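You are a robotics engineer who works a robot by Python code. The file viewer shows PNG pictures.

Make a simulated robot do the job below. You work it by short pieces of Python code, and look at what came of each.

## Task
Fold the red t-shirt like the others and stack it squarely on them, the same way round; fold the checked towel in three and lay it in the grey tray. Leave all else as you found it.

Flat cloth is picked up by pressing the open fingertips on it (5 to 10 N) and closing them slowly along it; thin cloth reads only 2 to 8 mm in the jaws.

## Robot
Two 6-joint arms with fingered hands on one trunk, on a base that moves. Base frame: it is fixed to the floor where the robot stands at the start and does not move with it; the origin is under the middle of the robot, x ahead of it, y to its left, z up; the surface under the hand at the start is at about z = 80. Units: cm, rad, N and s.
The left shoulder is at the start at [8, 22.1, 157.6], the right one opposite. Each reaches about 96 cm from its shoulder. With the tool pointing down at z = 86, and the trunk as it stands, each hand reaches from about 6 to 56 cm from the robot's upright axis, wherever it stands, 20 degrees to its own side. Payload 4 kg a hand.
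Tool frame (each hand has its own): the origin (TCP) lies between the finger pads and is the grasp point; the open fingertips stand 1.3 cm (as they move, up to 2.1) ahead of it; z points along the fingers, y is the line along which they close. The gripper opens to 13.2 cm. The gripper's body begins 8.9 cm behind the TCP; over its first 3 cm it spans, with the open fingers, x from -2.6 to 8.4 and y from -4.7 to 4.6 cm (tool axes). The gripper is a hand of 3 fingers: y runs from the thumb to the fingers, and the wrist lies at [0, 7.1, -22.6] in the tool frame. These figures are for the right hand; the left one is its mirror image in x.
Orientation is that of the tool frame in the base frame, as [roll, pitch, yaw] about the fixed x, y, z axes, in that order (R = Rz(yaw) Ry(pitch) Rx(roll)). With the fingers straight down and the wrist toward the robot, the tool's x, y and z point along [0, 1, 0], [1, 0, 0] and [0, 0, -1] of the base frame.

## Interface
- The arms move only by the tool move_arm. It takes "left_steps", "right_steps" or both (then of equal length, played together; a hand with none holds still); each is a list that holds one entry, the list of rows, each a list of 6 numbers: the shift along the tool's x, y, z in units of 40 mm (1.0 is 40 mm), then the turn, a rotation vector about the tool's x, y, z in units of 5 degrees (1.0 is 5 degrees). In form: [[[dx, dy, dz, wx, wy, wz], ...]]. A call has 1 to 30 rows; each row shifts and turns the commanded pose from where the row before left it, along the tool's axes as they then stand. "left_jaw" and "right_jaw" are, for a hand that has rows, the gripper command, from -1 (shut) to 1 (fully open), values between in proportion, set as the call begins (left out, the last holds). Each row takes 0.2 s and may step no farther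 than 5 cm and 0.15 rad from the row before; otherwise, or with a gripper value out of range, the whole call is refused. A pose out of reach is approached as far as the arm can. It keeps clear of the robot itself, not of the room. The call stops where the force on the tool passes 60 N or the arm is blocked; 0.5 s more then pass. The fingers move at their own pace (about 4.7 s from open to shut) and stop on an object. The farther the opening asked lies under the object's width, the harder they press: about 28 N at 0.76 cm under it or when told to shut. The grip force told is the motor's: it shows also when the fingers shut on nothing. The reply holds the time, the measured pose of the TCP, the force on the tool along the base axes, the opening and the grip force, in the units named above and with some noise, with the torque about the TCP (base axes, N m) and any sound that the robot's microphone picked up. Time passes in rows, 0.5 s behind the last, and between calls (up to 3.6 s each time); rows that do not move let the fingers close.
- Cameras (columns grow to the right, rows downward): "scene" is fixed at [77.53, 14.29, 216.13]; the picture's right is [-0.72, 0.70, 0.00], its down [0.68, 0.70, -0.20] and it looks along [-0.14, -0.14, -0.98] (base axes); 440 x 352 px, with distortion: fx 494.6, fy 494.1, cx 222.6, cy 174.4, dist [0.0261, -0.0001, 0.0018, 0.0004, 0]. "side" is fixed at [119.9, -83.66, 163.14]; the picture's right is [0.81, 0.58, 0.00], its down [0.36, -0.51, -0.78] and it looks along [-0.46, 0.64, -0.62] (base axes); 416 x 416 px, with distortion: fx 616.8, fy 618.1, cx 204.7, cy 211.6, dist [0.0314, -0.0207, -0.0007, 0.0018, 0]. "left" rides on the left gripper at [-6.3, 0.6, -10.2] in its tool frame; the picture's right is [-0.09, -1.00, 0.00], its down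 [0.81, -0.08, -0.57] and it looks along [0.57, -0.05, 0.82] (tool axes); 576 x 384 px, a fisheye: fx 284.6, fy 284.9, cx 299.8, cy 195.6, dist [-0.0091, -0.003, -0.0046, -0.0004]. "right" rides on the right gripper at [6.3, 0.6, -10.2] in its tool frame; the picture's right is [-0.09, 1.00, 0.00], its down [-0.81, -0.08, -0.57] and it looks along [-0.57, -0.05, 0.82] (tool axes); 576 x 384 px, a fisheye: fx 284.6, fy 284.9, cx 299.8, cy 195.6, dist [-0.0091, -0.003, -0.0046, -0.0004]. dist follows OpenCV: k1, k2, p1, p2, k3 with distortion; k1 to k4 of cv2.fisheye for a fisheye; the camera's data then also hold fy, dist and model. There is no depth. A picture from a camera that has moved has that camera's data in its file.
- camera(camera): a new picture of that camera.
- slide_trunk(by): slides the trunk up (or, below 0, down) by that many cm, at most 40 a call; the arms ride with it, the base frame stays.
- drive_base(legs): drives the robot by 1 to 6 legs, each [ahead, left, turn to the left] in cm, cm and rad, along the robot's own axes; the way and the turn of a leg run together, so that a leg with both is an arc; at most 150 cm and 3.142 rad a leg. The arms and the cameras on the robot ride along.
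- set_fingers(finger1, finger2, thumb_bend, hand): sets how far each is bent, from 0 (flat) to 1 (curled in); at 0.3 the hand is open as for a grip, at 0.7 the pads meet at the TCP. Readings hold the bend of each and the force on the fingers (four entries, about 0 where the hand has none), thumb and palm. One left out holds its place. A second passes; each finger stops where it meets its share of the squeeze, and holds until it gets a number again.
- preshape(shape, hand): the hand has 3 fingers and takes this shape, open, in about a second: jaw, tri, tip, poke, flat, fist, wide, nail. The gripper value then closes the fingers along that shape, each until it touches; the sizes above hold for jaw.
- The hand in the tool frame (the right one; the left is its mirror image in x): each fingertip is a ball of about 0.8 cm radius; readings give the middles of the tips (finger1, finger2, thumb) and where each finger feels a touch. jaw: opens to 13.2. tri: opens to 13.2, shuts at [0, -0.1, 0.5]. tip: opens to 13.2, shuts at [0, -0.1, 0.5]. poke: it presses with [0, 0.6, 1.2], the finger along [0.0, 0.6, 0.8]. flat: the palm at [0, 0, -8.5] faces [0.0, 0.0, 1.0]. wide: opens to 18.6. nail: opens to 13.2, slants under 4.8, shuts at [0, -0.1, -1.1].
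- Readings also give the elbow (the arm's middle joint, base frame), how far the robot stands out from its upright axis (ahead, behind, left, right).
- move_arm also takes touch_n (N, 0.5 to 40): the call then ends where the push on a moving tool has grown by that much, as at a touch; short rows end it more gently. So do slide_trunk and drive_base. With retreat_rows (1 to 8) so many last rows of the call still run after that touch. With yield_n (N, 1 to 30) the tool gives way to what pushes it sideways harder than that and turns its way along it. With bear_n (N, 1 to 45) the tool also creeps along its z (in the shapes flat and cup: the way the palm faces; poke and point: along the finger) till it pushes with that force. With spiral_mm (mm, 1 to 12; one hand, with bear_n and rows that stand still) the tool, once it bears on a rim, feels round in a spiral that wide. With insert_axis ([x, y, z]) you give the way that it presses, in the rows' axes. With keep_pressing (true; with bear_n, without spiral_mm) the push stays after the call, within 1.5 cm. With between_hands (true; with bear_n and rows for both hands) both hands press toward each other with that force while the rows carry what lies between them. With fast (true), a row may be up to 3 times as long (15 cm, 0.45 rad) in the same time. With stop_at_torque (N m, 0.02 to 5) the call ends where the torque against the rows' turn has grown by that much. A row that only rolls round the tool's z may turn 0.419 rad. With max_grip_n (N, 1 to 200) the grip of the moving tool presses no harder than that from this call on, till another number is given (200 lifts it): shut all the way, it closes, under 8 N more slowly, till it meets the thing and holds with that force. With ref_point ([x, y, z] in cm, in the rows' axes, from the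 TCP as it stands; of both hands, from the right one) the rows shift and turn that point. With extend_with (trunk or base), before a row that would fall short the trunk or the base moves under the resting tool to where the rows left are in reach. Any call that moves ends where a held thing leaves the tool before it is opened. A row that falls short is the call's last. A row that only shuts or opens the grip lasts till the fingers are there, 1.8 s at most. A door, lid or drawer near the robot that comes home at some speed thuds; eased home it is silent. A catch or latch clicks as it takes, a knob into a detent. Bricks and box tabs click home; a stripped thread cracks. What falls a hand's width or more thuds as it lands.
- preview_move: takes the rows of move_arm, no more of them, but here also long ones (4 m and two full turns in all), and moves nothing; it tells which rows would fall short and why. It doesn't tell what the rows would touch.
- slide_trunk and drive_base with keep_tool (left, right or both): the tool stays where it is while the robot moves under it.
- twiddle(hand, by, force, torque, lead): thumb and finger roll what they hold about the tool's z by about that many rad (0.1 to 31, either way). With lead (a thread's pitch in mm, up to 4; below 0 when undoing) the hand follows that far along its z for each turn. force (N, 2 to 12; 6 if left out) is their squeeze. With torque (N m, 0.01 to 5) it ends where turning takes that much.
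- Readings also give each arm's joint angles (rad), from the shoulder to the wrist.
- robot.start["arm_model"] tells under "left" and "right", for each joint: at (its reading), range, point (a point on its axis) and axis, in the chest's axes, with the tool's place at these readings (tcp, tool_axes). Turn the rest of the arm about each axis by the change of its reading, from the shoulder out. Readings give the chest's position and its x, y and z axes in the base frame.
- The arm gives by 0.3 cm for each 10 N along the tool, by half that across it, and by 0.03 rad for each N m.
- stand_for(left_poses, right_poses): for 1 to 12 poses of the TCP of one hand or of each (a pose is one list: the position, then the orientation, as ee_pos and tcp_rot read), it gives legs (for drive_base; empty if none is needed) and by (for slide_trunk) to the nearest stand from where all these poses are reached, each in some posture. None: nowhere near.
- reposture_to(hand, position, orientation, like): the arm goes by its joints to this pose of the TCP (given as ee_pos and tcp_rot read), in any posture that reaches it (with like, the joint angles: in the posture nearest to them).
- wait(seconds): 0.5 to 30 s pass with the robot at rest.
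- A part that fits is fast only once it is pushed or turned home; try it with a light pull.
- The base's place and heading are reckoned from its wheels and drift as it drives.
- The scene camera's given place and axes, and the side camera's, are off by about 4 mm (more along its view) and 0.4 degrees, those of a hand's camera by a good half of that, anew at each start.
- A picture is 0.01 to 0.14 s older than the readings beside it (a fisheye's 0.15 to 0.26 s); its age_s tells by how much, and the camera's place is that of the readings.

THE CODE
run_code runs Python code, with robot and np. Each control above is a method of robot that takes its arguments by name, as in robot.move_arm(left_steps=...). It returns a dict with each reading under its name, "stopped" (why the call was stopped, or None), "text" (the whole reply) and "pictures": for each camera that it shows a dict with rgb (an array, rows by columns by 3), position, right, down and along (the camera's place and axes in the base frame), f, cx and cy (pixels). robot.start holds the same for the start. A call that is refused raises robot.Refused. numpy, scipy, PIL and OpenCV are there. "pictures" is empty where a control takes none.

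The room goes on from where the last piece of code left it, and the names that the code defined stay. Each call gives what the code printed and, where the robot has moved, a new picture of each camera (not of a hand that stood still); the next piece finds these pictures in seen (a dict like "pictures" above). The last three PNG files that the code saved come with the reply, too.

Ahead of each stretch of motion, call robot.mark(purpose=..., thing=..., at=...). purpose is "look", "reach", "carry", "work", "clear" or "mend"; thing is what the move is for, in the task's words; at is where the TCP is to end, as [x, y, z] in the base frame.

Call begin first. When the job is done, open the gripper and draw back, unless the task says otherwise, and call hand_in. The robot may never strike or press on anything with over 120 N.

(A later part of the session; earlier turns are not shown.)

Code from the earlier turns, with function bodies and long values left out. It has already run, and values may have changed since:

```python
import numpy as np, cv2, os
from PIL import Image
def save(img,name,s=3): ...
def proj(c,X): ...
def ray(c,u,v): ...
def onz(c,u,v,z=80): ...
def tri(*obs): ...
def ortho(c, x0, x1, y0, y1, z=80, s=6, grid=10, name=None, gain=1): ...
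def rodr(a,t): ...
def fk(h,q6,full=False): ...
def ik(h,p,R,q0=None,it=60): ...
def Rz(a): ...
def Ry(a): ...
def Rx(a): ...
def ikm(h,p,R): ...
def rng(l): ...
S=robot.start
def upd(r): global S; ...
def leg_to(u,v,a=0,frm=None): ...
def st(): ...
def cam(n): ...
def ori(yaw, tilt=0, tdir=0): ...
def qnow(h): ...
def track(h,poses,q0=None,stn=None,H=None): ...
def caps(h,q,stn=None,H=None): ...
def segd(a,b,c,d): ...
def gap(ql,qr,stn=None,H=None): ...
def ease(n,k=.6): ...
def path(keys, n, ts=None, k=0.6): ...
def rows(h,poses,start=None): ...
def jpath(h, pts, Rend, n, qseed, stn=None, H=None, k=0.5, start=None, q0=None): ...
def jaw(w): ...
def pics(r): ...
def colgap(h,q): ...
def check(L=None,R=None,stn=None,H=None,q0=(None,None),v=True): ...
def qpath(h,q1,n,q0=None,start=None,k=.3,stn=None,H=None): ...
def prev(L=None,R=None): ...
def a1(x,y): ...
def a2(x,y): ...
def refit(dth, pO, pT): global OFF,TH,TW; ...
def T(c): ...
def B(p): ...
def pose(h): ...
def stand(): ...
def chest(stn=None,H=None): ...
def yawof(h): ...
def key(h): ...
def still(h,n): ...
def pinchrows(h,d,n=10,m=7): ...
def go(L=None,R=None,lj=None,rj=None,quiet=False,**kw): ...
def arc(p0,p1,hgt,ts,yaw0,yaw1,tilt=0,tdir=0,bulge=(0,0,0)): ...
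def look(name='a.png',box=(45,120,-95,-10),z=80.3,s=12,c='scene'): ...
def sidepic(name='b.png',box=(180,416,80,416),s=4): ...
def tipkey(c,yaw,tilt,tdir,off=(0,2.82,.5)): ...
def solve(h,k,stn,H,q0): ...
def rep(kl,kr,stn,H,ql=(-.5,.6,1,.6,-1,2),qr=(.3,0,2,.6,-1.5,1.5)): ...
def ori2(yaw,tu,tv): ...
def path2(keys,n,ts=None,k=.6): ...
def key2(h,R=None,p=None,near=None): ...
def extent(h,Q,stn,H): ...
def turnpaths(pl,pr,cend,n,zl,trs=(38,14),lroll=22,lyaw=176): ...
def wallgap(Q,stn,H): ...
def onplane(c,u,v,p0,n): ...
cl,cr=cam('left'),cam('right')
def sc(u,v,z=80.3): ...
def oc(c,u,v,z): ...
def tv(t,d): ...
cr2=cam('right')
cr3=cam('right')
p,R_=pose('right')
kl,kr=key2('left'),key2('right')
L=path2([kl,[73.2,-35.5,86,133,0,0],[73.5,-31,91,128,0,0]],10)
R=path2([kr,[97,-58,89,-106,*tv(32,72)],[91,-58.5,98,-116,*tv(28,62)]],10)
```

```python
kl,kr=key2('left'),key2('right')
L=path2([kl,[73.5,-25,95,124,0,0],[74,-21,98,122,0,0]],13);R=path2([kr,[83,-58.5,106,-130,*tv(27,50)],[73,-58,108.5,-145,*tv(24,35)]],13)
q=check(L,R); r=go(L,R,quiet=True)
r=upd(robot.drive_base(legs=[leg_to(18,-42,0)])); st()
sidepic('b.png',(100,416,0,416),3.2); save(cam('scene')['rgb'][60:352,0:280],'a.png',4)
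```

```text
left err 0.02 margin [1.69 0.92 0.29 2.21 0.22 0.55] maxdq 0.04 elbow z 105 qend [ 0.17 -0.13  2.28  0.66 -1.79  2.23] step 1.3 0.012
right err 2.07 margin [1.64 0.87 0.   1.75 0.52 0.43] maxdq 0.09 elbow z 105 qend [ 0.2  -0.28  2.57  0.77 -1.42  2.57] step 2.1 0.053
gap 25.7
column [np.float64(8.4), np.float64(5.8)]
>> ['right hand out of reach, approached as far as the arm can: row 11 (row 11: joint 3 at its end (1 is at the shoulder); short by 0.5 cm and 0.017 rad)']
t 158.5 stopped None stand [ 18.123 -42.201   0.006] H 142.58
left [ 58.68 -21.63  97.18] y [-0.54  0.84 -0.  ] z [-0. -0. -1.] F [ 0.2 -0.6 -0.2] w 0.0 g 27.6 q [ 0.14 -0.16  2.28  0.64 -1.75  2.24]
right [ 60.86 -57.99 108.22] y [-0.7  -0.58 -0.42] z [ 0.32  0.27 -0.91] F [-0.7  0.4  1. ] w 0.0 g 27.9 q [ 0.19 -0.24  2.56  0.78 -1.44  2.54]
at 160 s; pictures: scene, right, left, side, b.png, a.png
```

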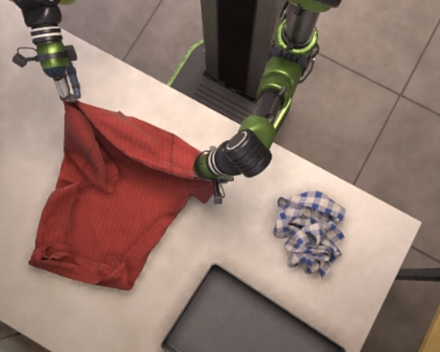

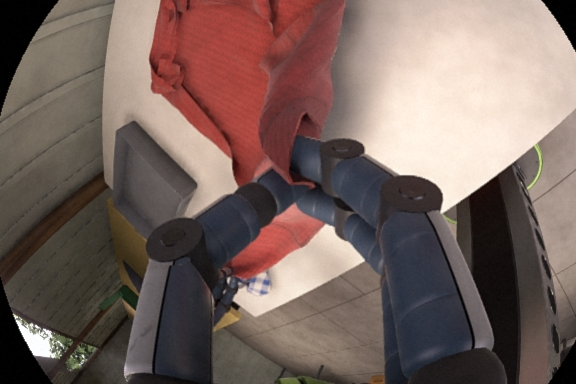

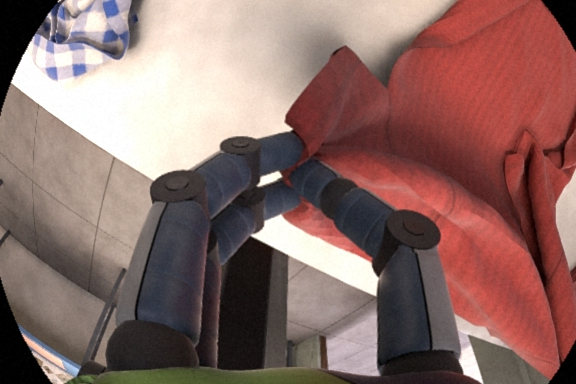

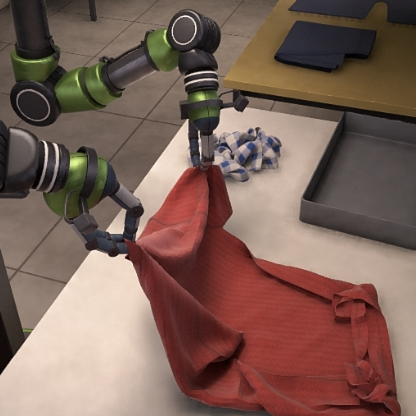

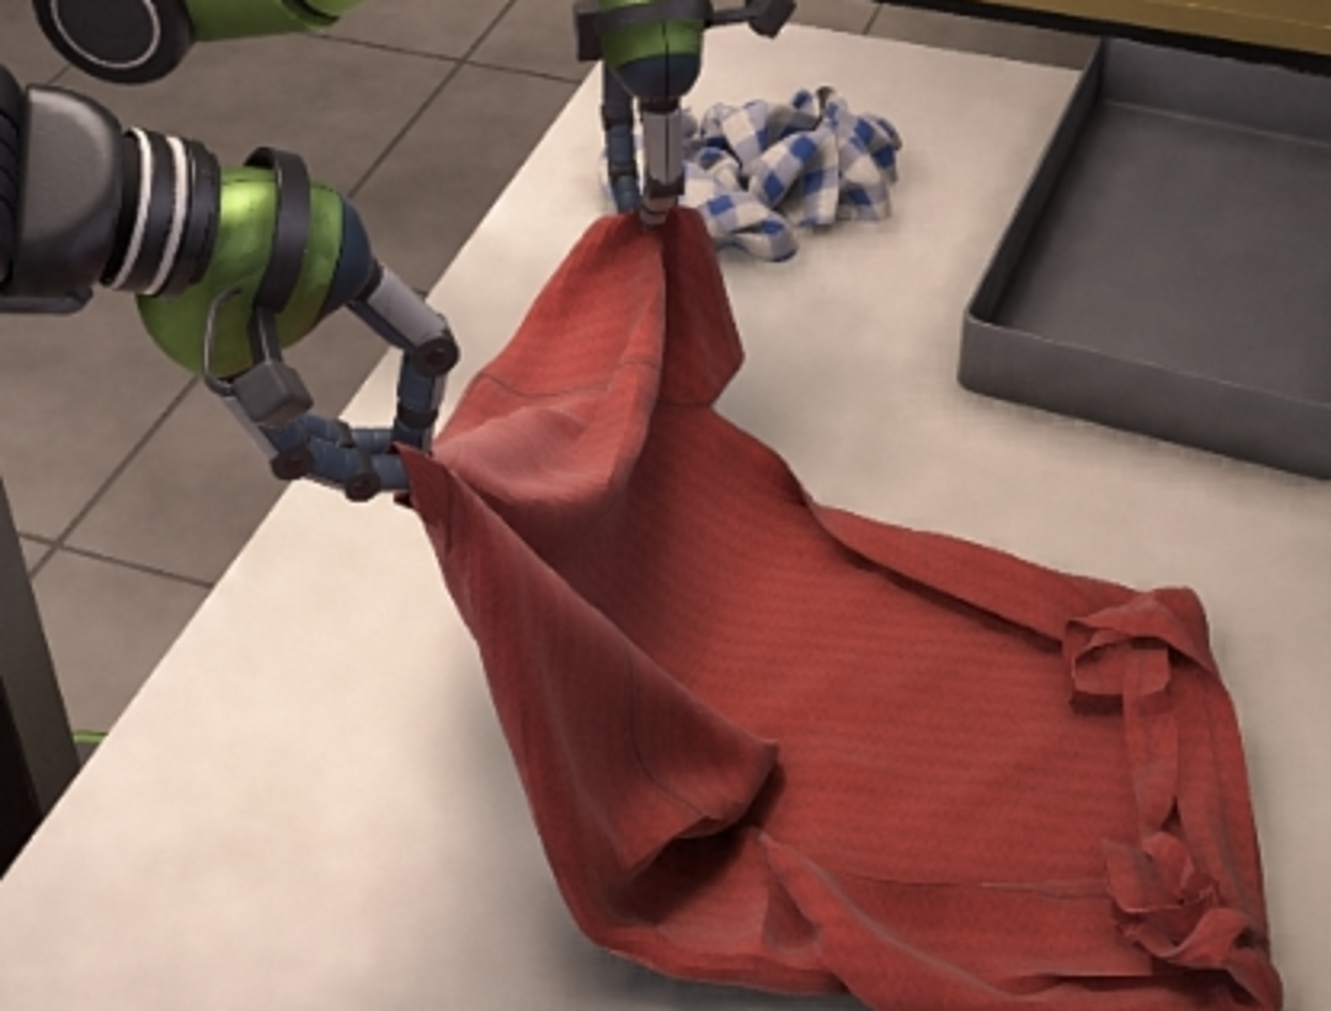

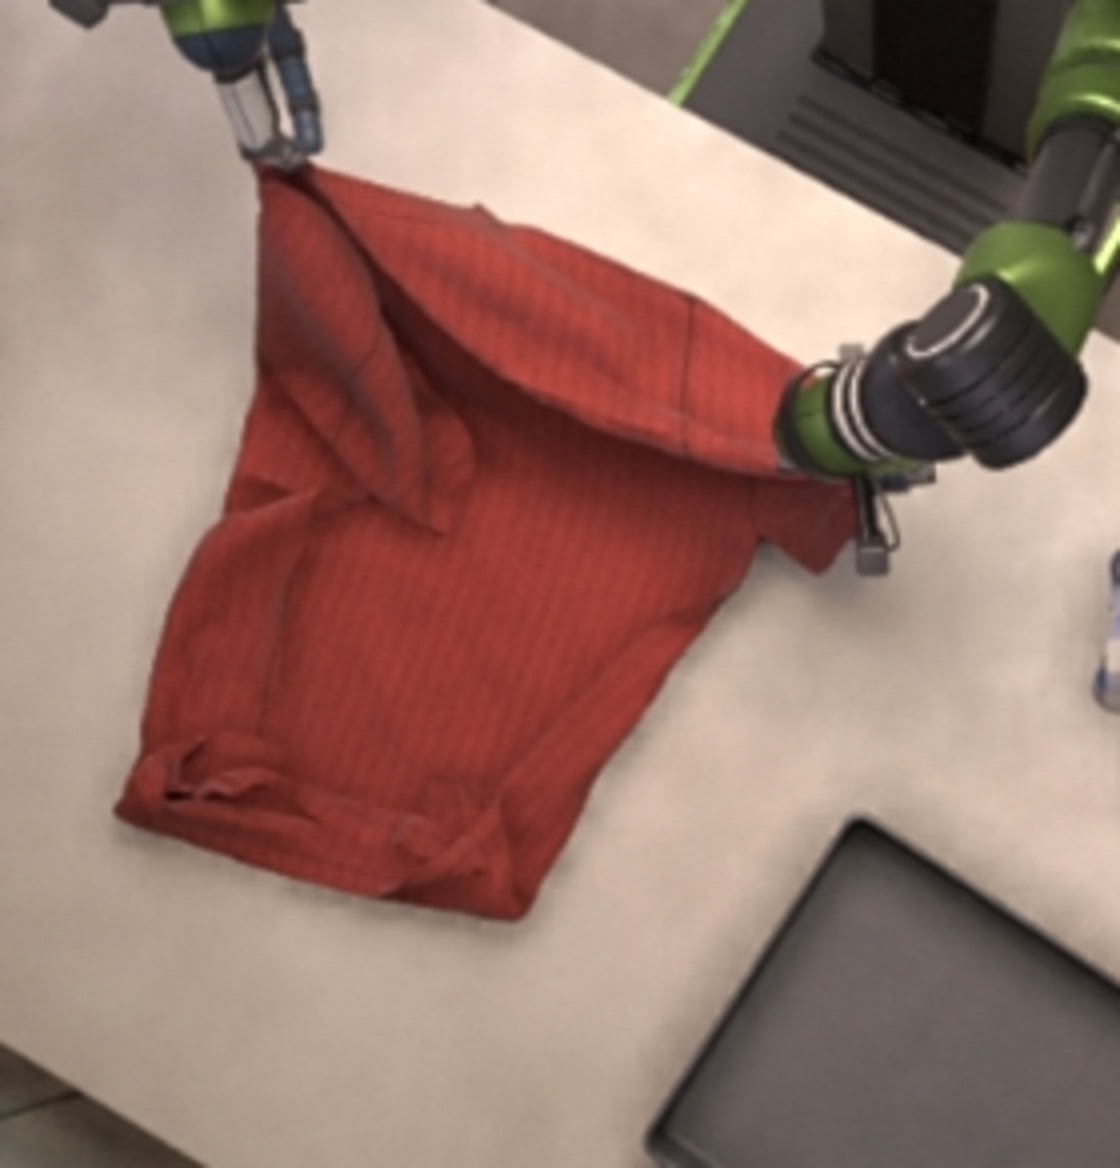

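```python
robot.mark(purpose='mend',thing='red t-shirt, hang it out and lay it flat again',at=B([113,-56.5,151]))
r=upd(robot.slide_trunk(by=15))
r=upd(robot.drive_base(legs=[leg_to(33,-42,0)])); st()
kl,kr=key2('left'),key2('right')
L=path2([kl,[92,-19.5,126,140,8,0],[112.5,-18.5,135.5,150,8,0]],22);R=path2([kr,[93,-57,139,-148,16,6],[112.5,-56.5,151,-150,12,0]],22)
check(L,R); prev(L,R)
```

```text
t 165.8 stopped None stand [ 32.093 -41.875   0.   ] H 157.56
left [ 72.71 -21.65 112.28] y [-0.54  0.84 -0.  ] z [ 0. -0. -1.] F [ 0.4 -0.7 -0.2] w 0.0 g 27.9 q [ 0.14 -0.16  2.29  0.64 -1.75  2.24]
right [ 74.68 -58.01 123.26] y [-0.7  -0.57 -0.42] z [ 0.32  0.27 -0.91] F [0.  0.4 0.6] w 0.0 g 27.5 q [ 0.19 -0.24  2.56  0.78 -1.44  2.54]
left err 0.02 margin [1.73 1.02 0.29 2.22 0.25 0.38] maxdq 0.08 elbow z 120 qend [ 0.07  0.99  1.19  0.38 -1.45  2.62] step 2.8 0.036
right err 0.0 margin [1.7  0.94 0.02 2.11 0.22 0.12] maxdq 0.1 elbow z 120 qend [-0.06  1.23  1.19  0.28 -1.57  2.77] step 2.8 0.022
gap 29.2
column [np.float64(10.8), np.float64(8.7)]
['every row is in reach']
at 167 s; pictures: scene, right, left, side
```

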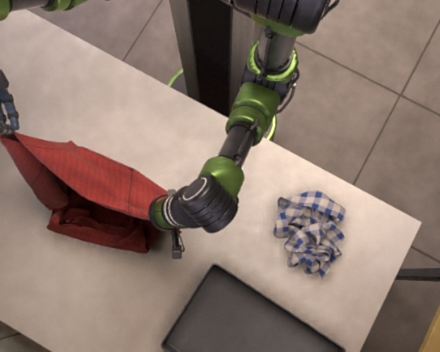

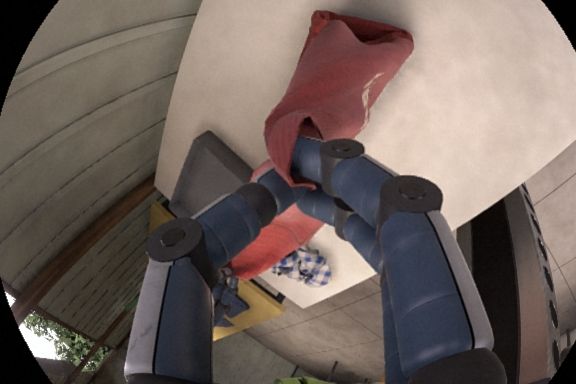

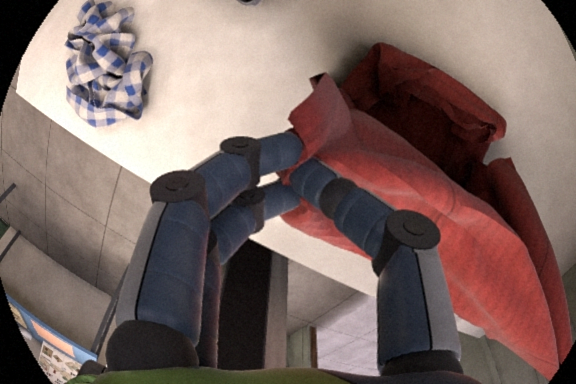

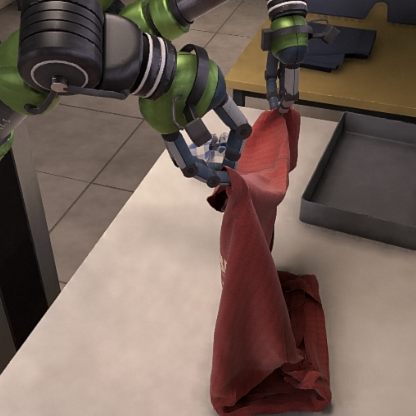

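```python
L=path2([kl,[92,-19.5,131,140,10,0],[111.5,-18.5,137,150,8,0]],24);R=path2([kr,[93,-57,145,-148,20,6],[111.5,-56.5,152.5,-150,12,0]],24)
check(L,R); r=go(L,R)
cl,cr=cam('left'),cam('right')
Image.fromarray(np.vstack([np.clip(c['rgb']*1.3,0,255).astype(np.uint8) for c in (cl,cr)])).resize((1037,1382),Image.BICUBIC).save('a.png')
```

```text
left err 0.02 margin [1.73 1.02 0.25 2.22 0.17 0.36] maxdq 0.08 elbow z 120 qend [ 0.08  0.99  1.25  0.38 -1.5   2.64] step 2.5 0.032
right err 0.13 margin [1.69 0.93 0.   2.1  0.15 0.07] maxdq 0.1 elbow z 120 qend [-0.06  1.24  1.23  0.28 -1.61  2.78] step 2.6 0.021
gap 29.2
column [np.float64(10.7), np.float64(8.5)]
>> ['right hand out of reach, approached as far as the arm can: row 2 (row 2: joint 3 at its end (1 is at the shoulder); short by 1.3 cm and 0.017 rad)']
t 171.9 stopped None stand [ 32.093 -41.875  -0.002] H 157.55
left [ 74.06 -21.44 114.13] y [-0.56  0.83 -0.01] z [ 0.02 -0.   -1.  ] F [-0.2 -0.2 -0.3] w 0.0 g 28.2 q [ 0.14 -0.12  2.31  0.64 -1.77  2.28]
right [ 75.43 -58.   124.01] y [-0.71 -0.57 -0.42] z [ 0.32  0.27 -0.91] F [-0.1  0.6  1. ] w 0.0 g 28.5 q [ 0.19 -0.2   2.56  0.77 -1.46  2.57]
at 173 s; pictures: scene, right, left, side, a.png
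```

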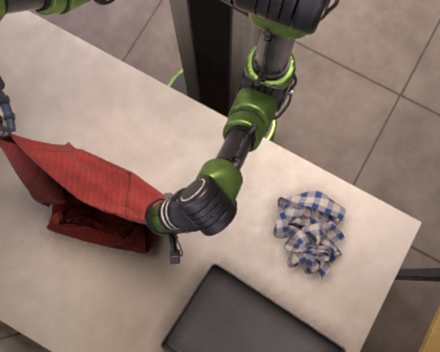

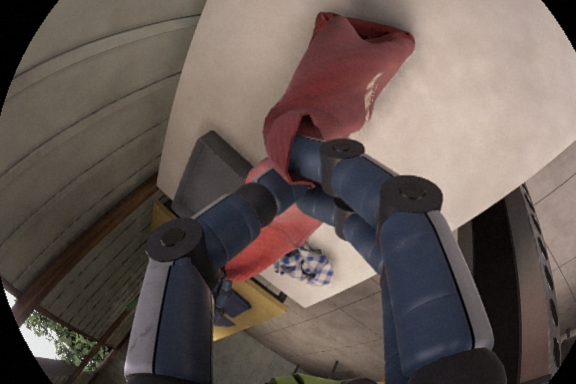

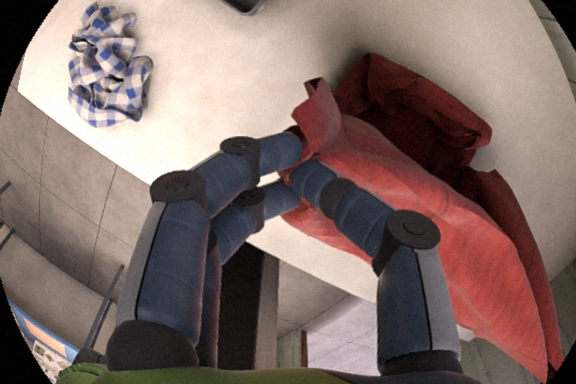

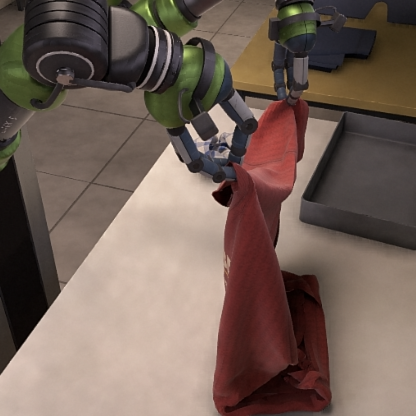

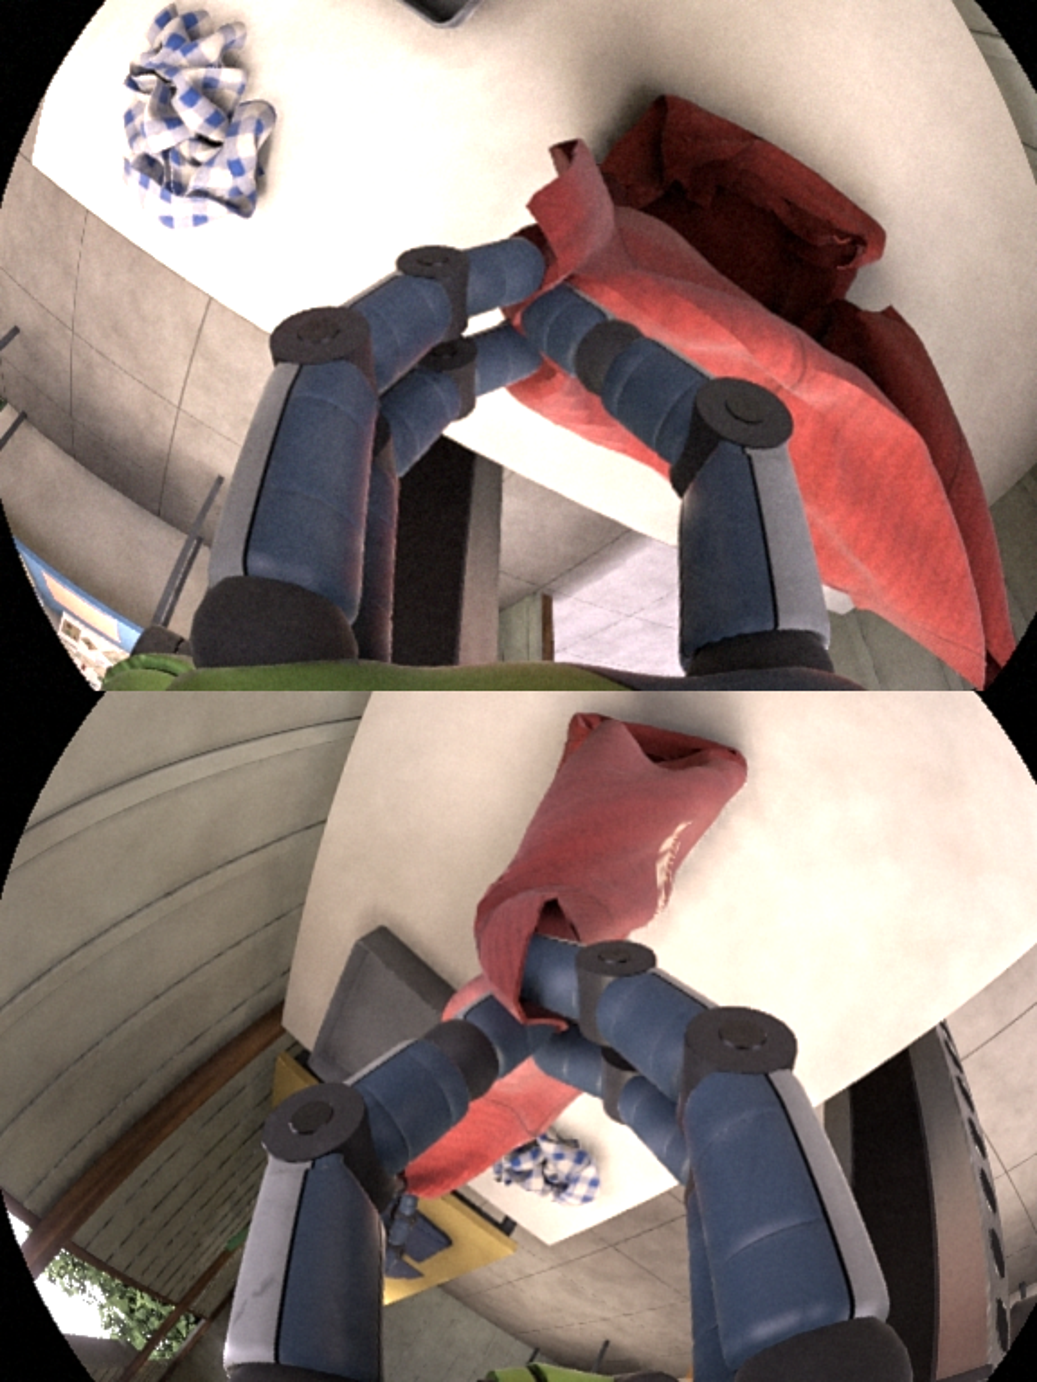

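```python
def reach(L=None,R=None):
    a={}
    if L is not None: a['left_steps']=[rows('left',L)]
    if R is not None: a['right_steps']=[rows('right',R)]
    t=robot.preview_move(**a)['text']
    if 'every row is in reach' not in t: raise Exception(t[:900])
def run(L=None,R=None,**kw):
    check(L,R); reach(L,R); return go(L,R,**kw)
kl,kr=key2('left'),key2('right')
L=path2([kl,[92,-19.5,127,140,8,0],[111.5,-18.5,137,150,8,0]],22);R=path2([kr,[94,-57,141,-148,15,8],[111.5,-56.5,152.5,-150,12,0]],22)
r=run(L,R)
cl,cr=cam('left'),cam('right')
Image.fromarray(np.vstack([np.clip(c['rgb']*1.3,0,255).astype(np.uint8) for c in (cl,cr)])).resize((1037,1382),Image.BICUBIC).save('a.png')
```

```text
left err 0.02 margin [1.73 1.07 0.28 2.23 0.23 0.36] maxdq 0.08 elbow z 120 qend [ 0.08  0.99  1.26  0.38 -1.5   2.64] step 2.7 0.033
right err 0.0 margin [1.7  0.93 0.02 2.12 0.2  0.08] maxdq 0.09 elbow z 120 qend [-0.06  1.23  1.23  0.28 -1.62  2.78] step 2.8 0.02
gap 29.4
column [np.float64(11.8), np.float64(9.9)]
t 182.8 stopped None stand [ 32.093 -41.875  -0.002] H 157.55
left [111.52 -18.51 136.92] y [-0.85  0.5  -0.12] z [ 0.14  0.   -0.99] F [-0.6 -0.2  0. ] w 0.0 g 27.8 q [ 0.08  0.96  1.32  0.38 -1.53  2.64]
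right [111.57 -56.53 152.41] y [-0.85 -0.5  -0.18] z [ 0.21  0.   -0.98] F [ 0.2  0.2 -0.9] w 0.0 g 28.2 q [-0.06  1.22  1.29  0.28 -1.65  2.79]
at 184 s; pictures: scene, right, left, side, a.png
```

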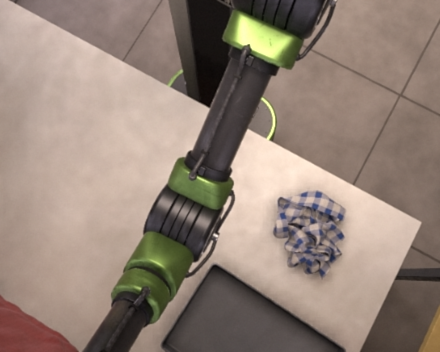

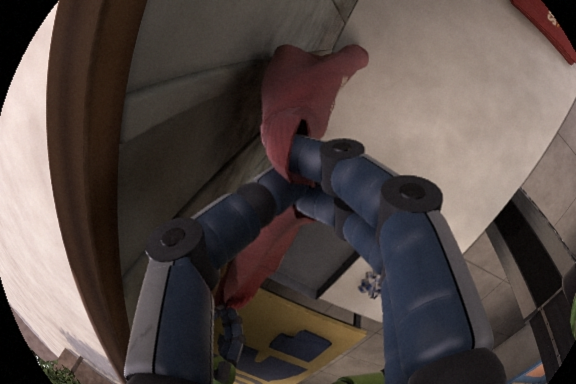

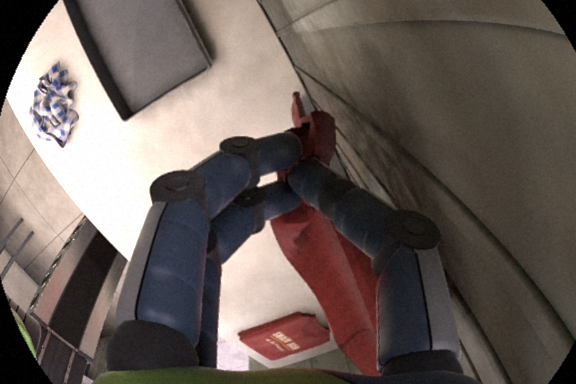

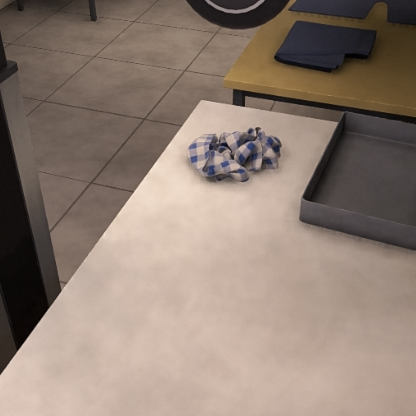

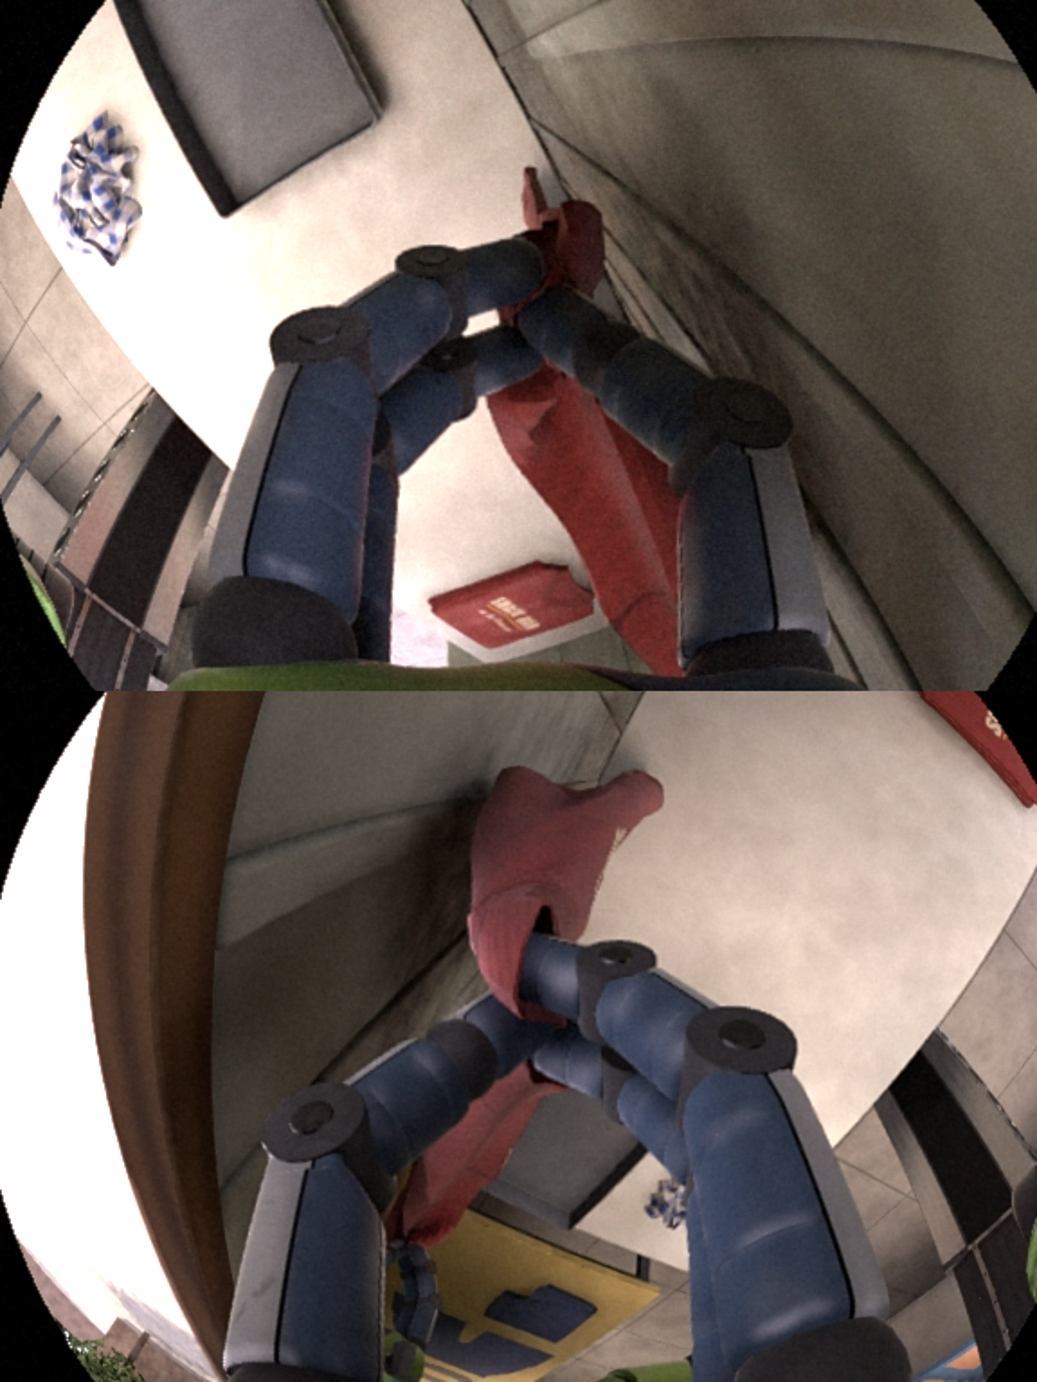

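```python
kl,kr=key2('left'),key2('right')
L=path2([kl,[111,-18.5,134,150,8,0],[105,-18.5,129.5,148,6,0],[80,-18.5,104,134,0,0]],24);R=path2([kr,[111,-56.5,149.5,-150,12,0],[105,-56.5,145,-150,12,0],[80,-56.5,119.5,-152,12,2]],24)
r=run(L,R); look(box=(40,120,-75,0),s=13); sidepic('b.png',(100,416,100,416),4)
```

```text
left err 0.02 margin [1.69 1.09 0.61 2.29 0.39 0.37] maxdq 0.07 elbow z 120 qend [ 0.18 -0.06  1.94  0.57 -1.46  2.22] step 2.6 0.019
right err 0.02 margin [1.75 0.96 0.18 2.58 0.23 0.15] maxdq 0.09 elbow z 120 qend [-0.11 -0.07  2.39  0.25 -1.44  2.82] step 2.6 0.004
gap 30.4
column [np.float64(12.1), np.float64(12.0)]
t 191.5 stopped None stand [ 32.093 -41.875  -0.002] H 157.55
left [ 79.8  -18.74 104.22] y [-0.7   0.72  0.  ] z [-0. -0. -1.] F [-0.1 -0.6 -0.1] w 0.0 g 27.7 q [ 0.17 -0.07  1.95  0.56 -1.47  2.23]
right [ 79.78 -56.52 119.72] y [-0.86 -0.47 -0.2 ] z [ 0.21  0.03 -0.98] F [0.3 0.4 0. ] w 0.0 g 28.0 q [-0.12 -0.08  2.4   0.24 -1.45  2.83]
at 193 s; pictures: scene, right, left, side, a.png, b.png
```

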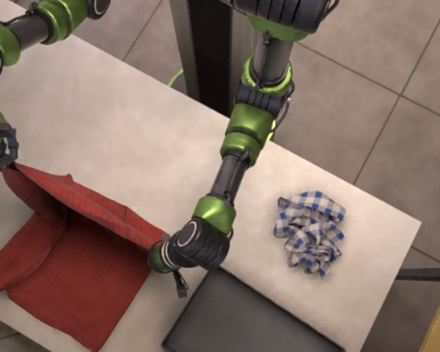

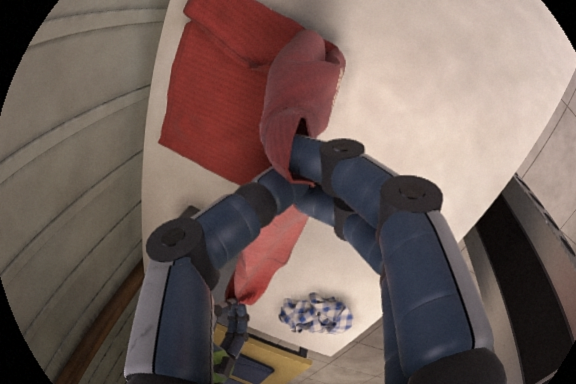

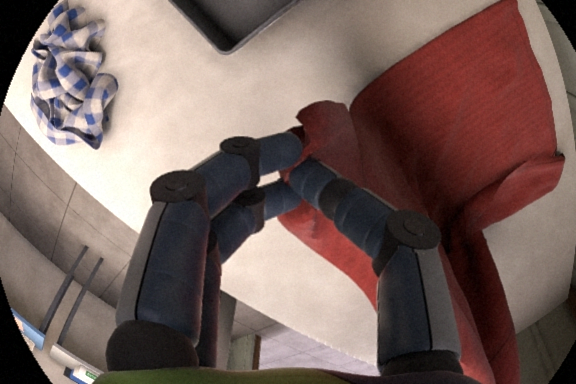

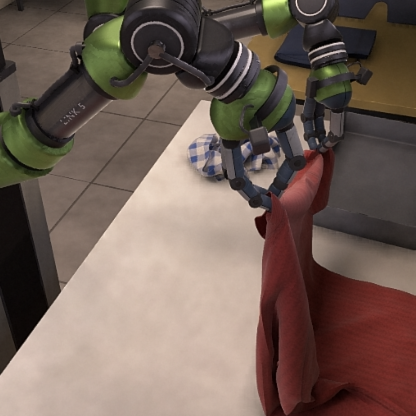

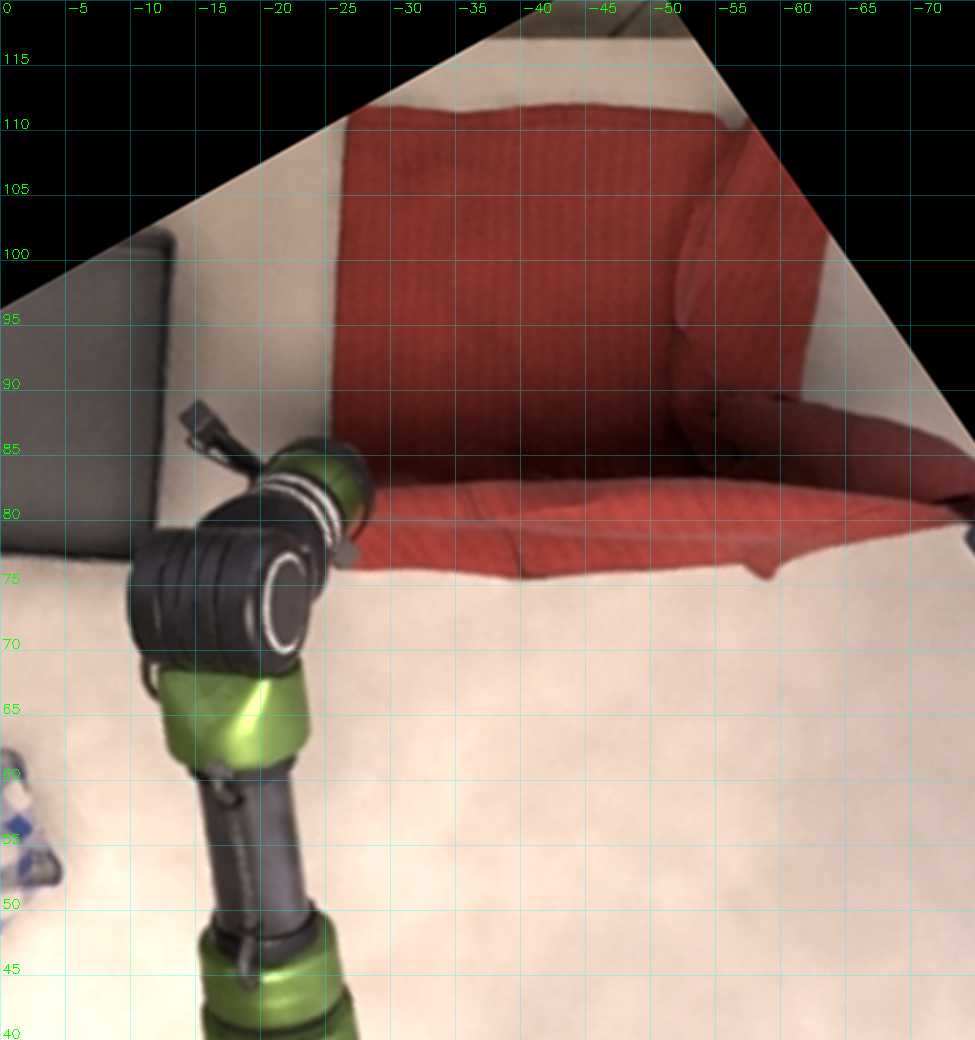

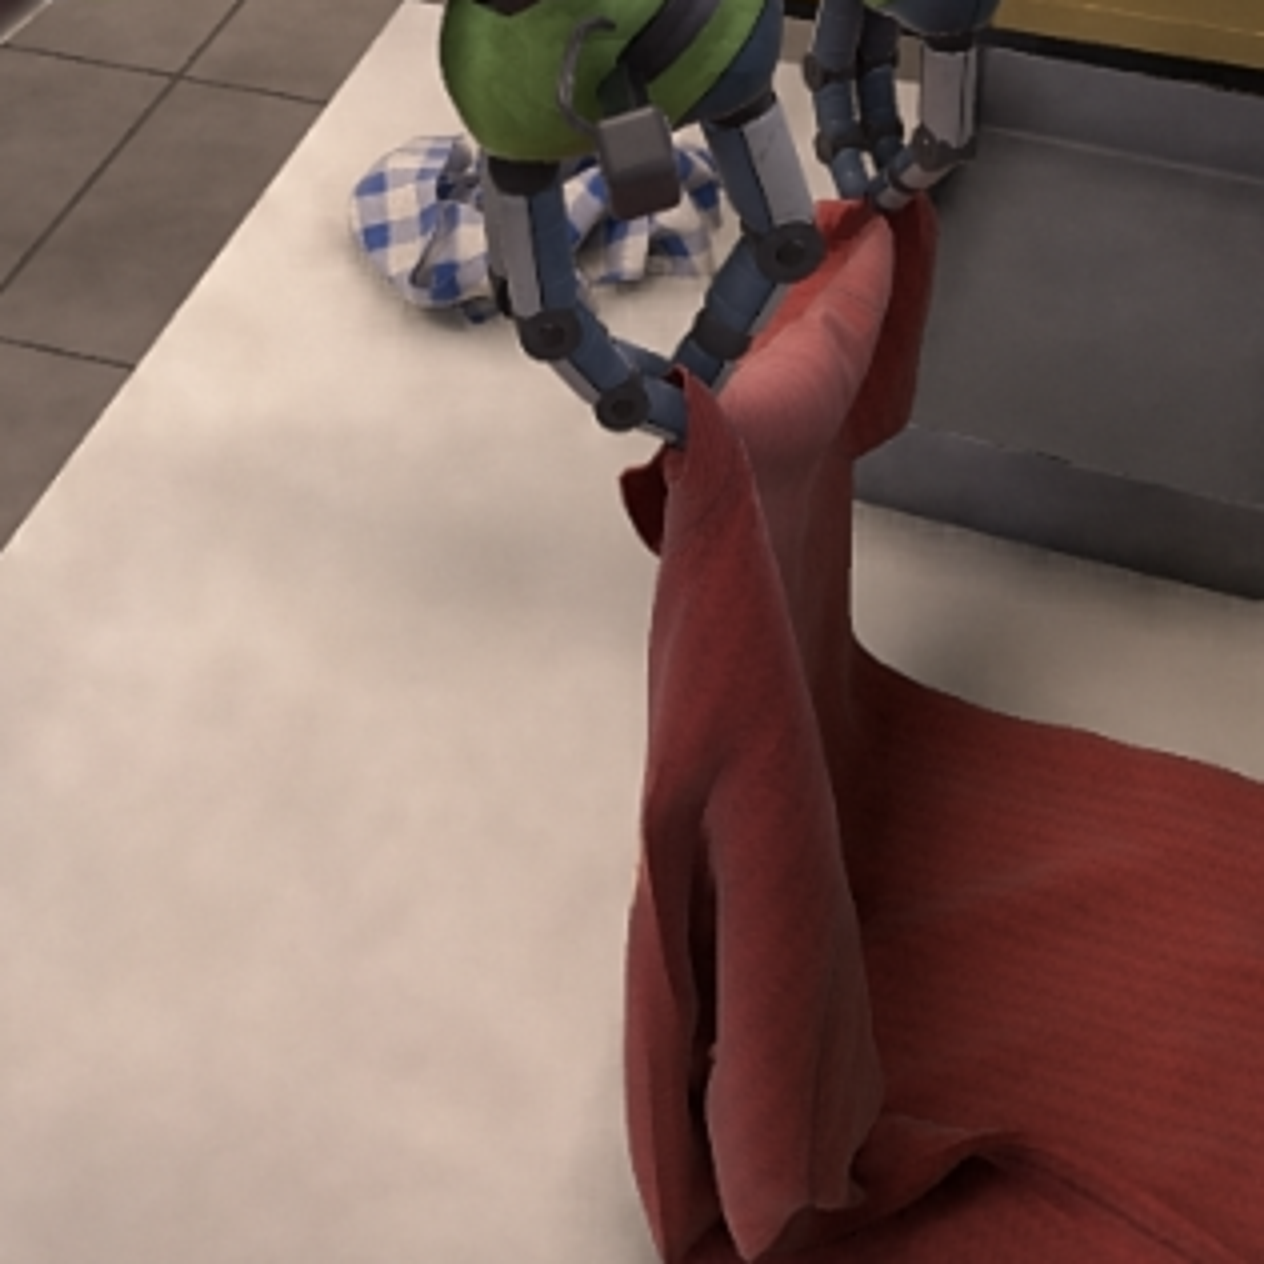

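```python
r=upd(robot.drive_base(legs=[leg_to(16,-42,0)],keep_tool='both')); st()
kl,kr=key2('left'),key2('right')
L=path2([kl,[62,-18,88,122,0,0],[58.3,-17.8,85.5,116,0,0],[58,-17.6,83,114,0,0]],24,ts=[0,.5,.66,1]);R=path2([kr,[62,-56.2,103.5,-158,10,2],[54,-56,96,-162,10,2],[43.3,-55.8,83.3,-168,14,2]],24,ts=[0,.5,.66,1])
r=run(L,R); look(box=(35,120,-85,0),s=12); sidepic('b.png',(100,416,0,416),3.2)
```

```text
t 201.2 stopped None stand [ 16.916 -41.632   0.006] H 157.55
left [ 80.38 -18.73 104.17] y [-0.7   0.72  0.  ] z [-0.01 -0.   -1.  ] F [-0.5 -0.2 -0.3] w 0.0 g 27.0 q [ 0.12  0.35  1.42  0.56 -1.35  2.22]
right [ 80.28 -56.5  119.69] y [-0.86 -0.47 -0.2 ] z [ 0.21  0.03 -0.98] F [0.2 0.3 0. ] w 0.0 g 28.6 q [-0.08  0.3   1.92  0.28 -1.35  2.77]
left err 0.02 margin [1.59 1.03 1.08 2.12 0.68 0.8 ] maxdq 0.07 elbow z 120 qend [ 0.28 -0.09  1.34  0.74 -1.24  1.47] step 2.4 0.043
right err 2.48 margin [1.56 0.52 0.48 2.58 0.66 0.  ] maxdq 0.11 elbow z 120 qend [-0.31 -0.63  1.63  0.21 -0.05  3.  ] step 4.0 0.027
gap 30.0
column [np.float64(11.0), np.float64(6.7)]
Traceback (most recent call last):
  File "code71", line 5, in <module>
    r=run(L,R); look(box=(35,120,-85,0),s=12); sidepic('b.png',(100,416,0,416),3.2)
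  File "code69", line 9, in run
    check(L,R); reach(L,R); return go(L,R,**kw)
                ~~~~~^^^^^
  File "code69", line 7, in reach
    if 'every row is in reach' not in t: raise Exception(t[:900])
                                         ^^^^^^^^^^^^^^^^^^^^^^^^
Exception: right hand would fall short: row 15, 16, 17, 18, 20, 22 (row 15: joint 6 at its end (1 is at the shoulder); short by 1.0 cm and 0.017 rad; another posture of the arm reaches the last pose; with extend_with the robot looks for a place from which the rows are in reach)
left fingertips at the last pose, as now bent (base frame): [[60.6, 1.8, 82.5], [58.9, 0.0, 82.5], [60.4, 0.2, 82.6]]
right fingertips at the last pose, as now bent (base frame): [[58.0, -41.3, 82.8], [56.5, -39.4, 82.6], [57.8, -40.1, 83.1]]
at 202 s; pictures: scene, right, left, side
```

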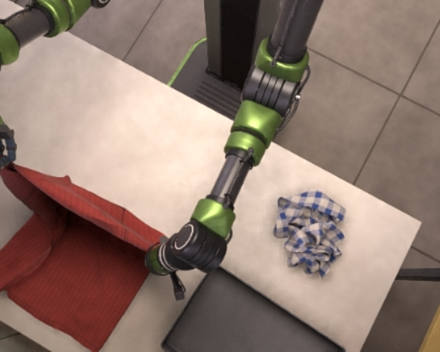

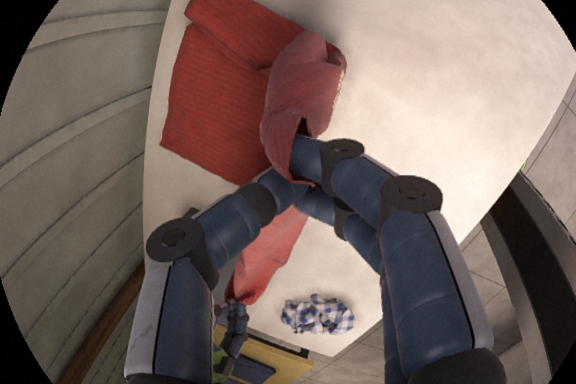

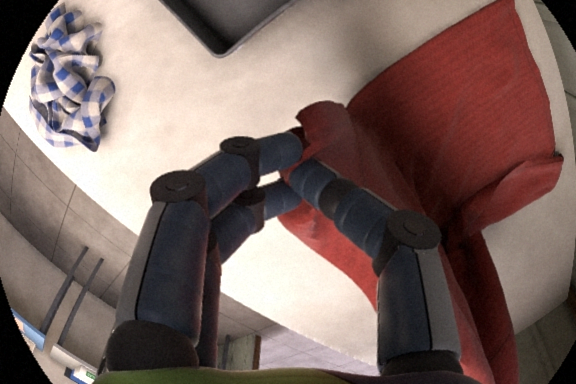

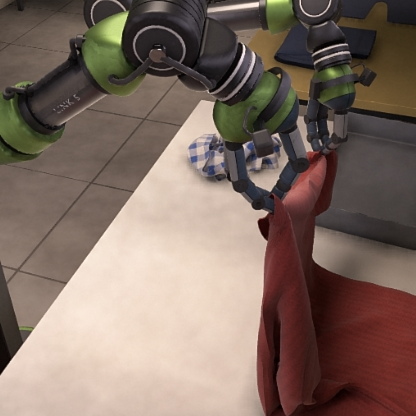

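```python
L=path2([kl,[63,-18,89.5,122,0,0],[58.3,-17.8,87.5,116,0,0],[58,-17.6,86.5,114,0,0],[58,-17.6,83,114,0,0]],25,ts=[0,.42,.6,.86,1])
R=path2([kr,[63,-56.2,104.5,-152,8,2],[54.5,-56,96.5,-152,6,2],[44,-55.8,87,-150,3,2],[43.5,-55.8,83.3,-150,3,2]],25,ts=[0,.42,.6,.86,1])
r=run(L,R); look(box=(35,120,-85,0),s=12); sidepic('b.png',(100,416,0,416),3.2)
```

```text
left err 0.02 margin [1.59 1.02 1.04 2.12 0.67 0.81] maxdq 0.05 elbow z 120 qend [ 0.28 -0.09  1.34  0.74 -1.24  1.47] step 2.4 0.037
right err 0.02 margin [1.54 0.55 0.49 2.49 0.66 0.23] maxdq 0.08 elbow z 120 qend [-0.33 -0.57  1.68  0.37 -0.39  2.66] step 3.6 0.016
gap 29.6
column [np.float64(10.4), np.float64(6.2)]
t 212.9 stopped None stand [ 16.926 -41.635   0.006] H 157.55
left [ 57.95 -17.6   83.08] y [-0.41  0.91  0.  ] z [ 0.  0. -1.] F [-0.3 -0.4 -0.1] w 0.0 g 27.9 q [ 0.28 -0.1   1.36  0.74 -1.24  1.47]
right [ 43.5  -55.84  83.28] y [-0.87 -0.5  -0.07] z [ 0.06  0.04 -1.  ] F [ 0.8 -0.   0.5] w 0.0 g 28.1 q [-0.33 -0.57  1.68  0.37 -0.38  2.66]
at 213 s; pictures: scene, right, left, side, a.png, b.png
```

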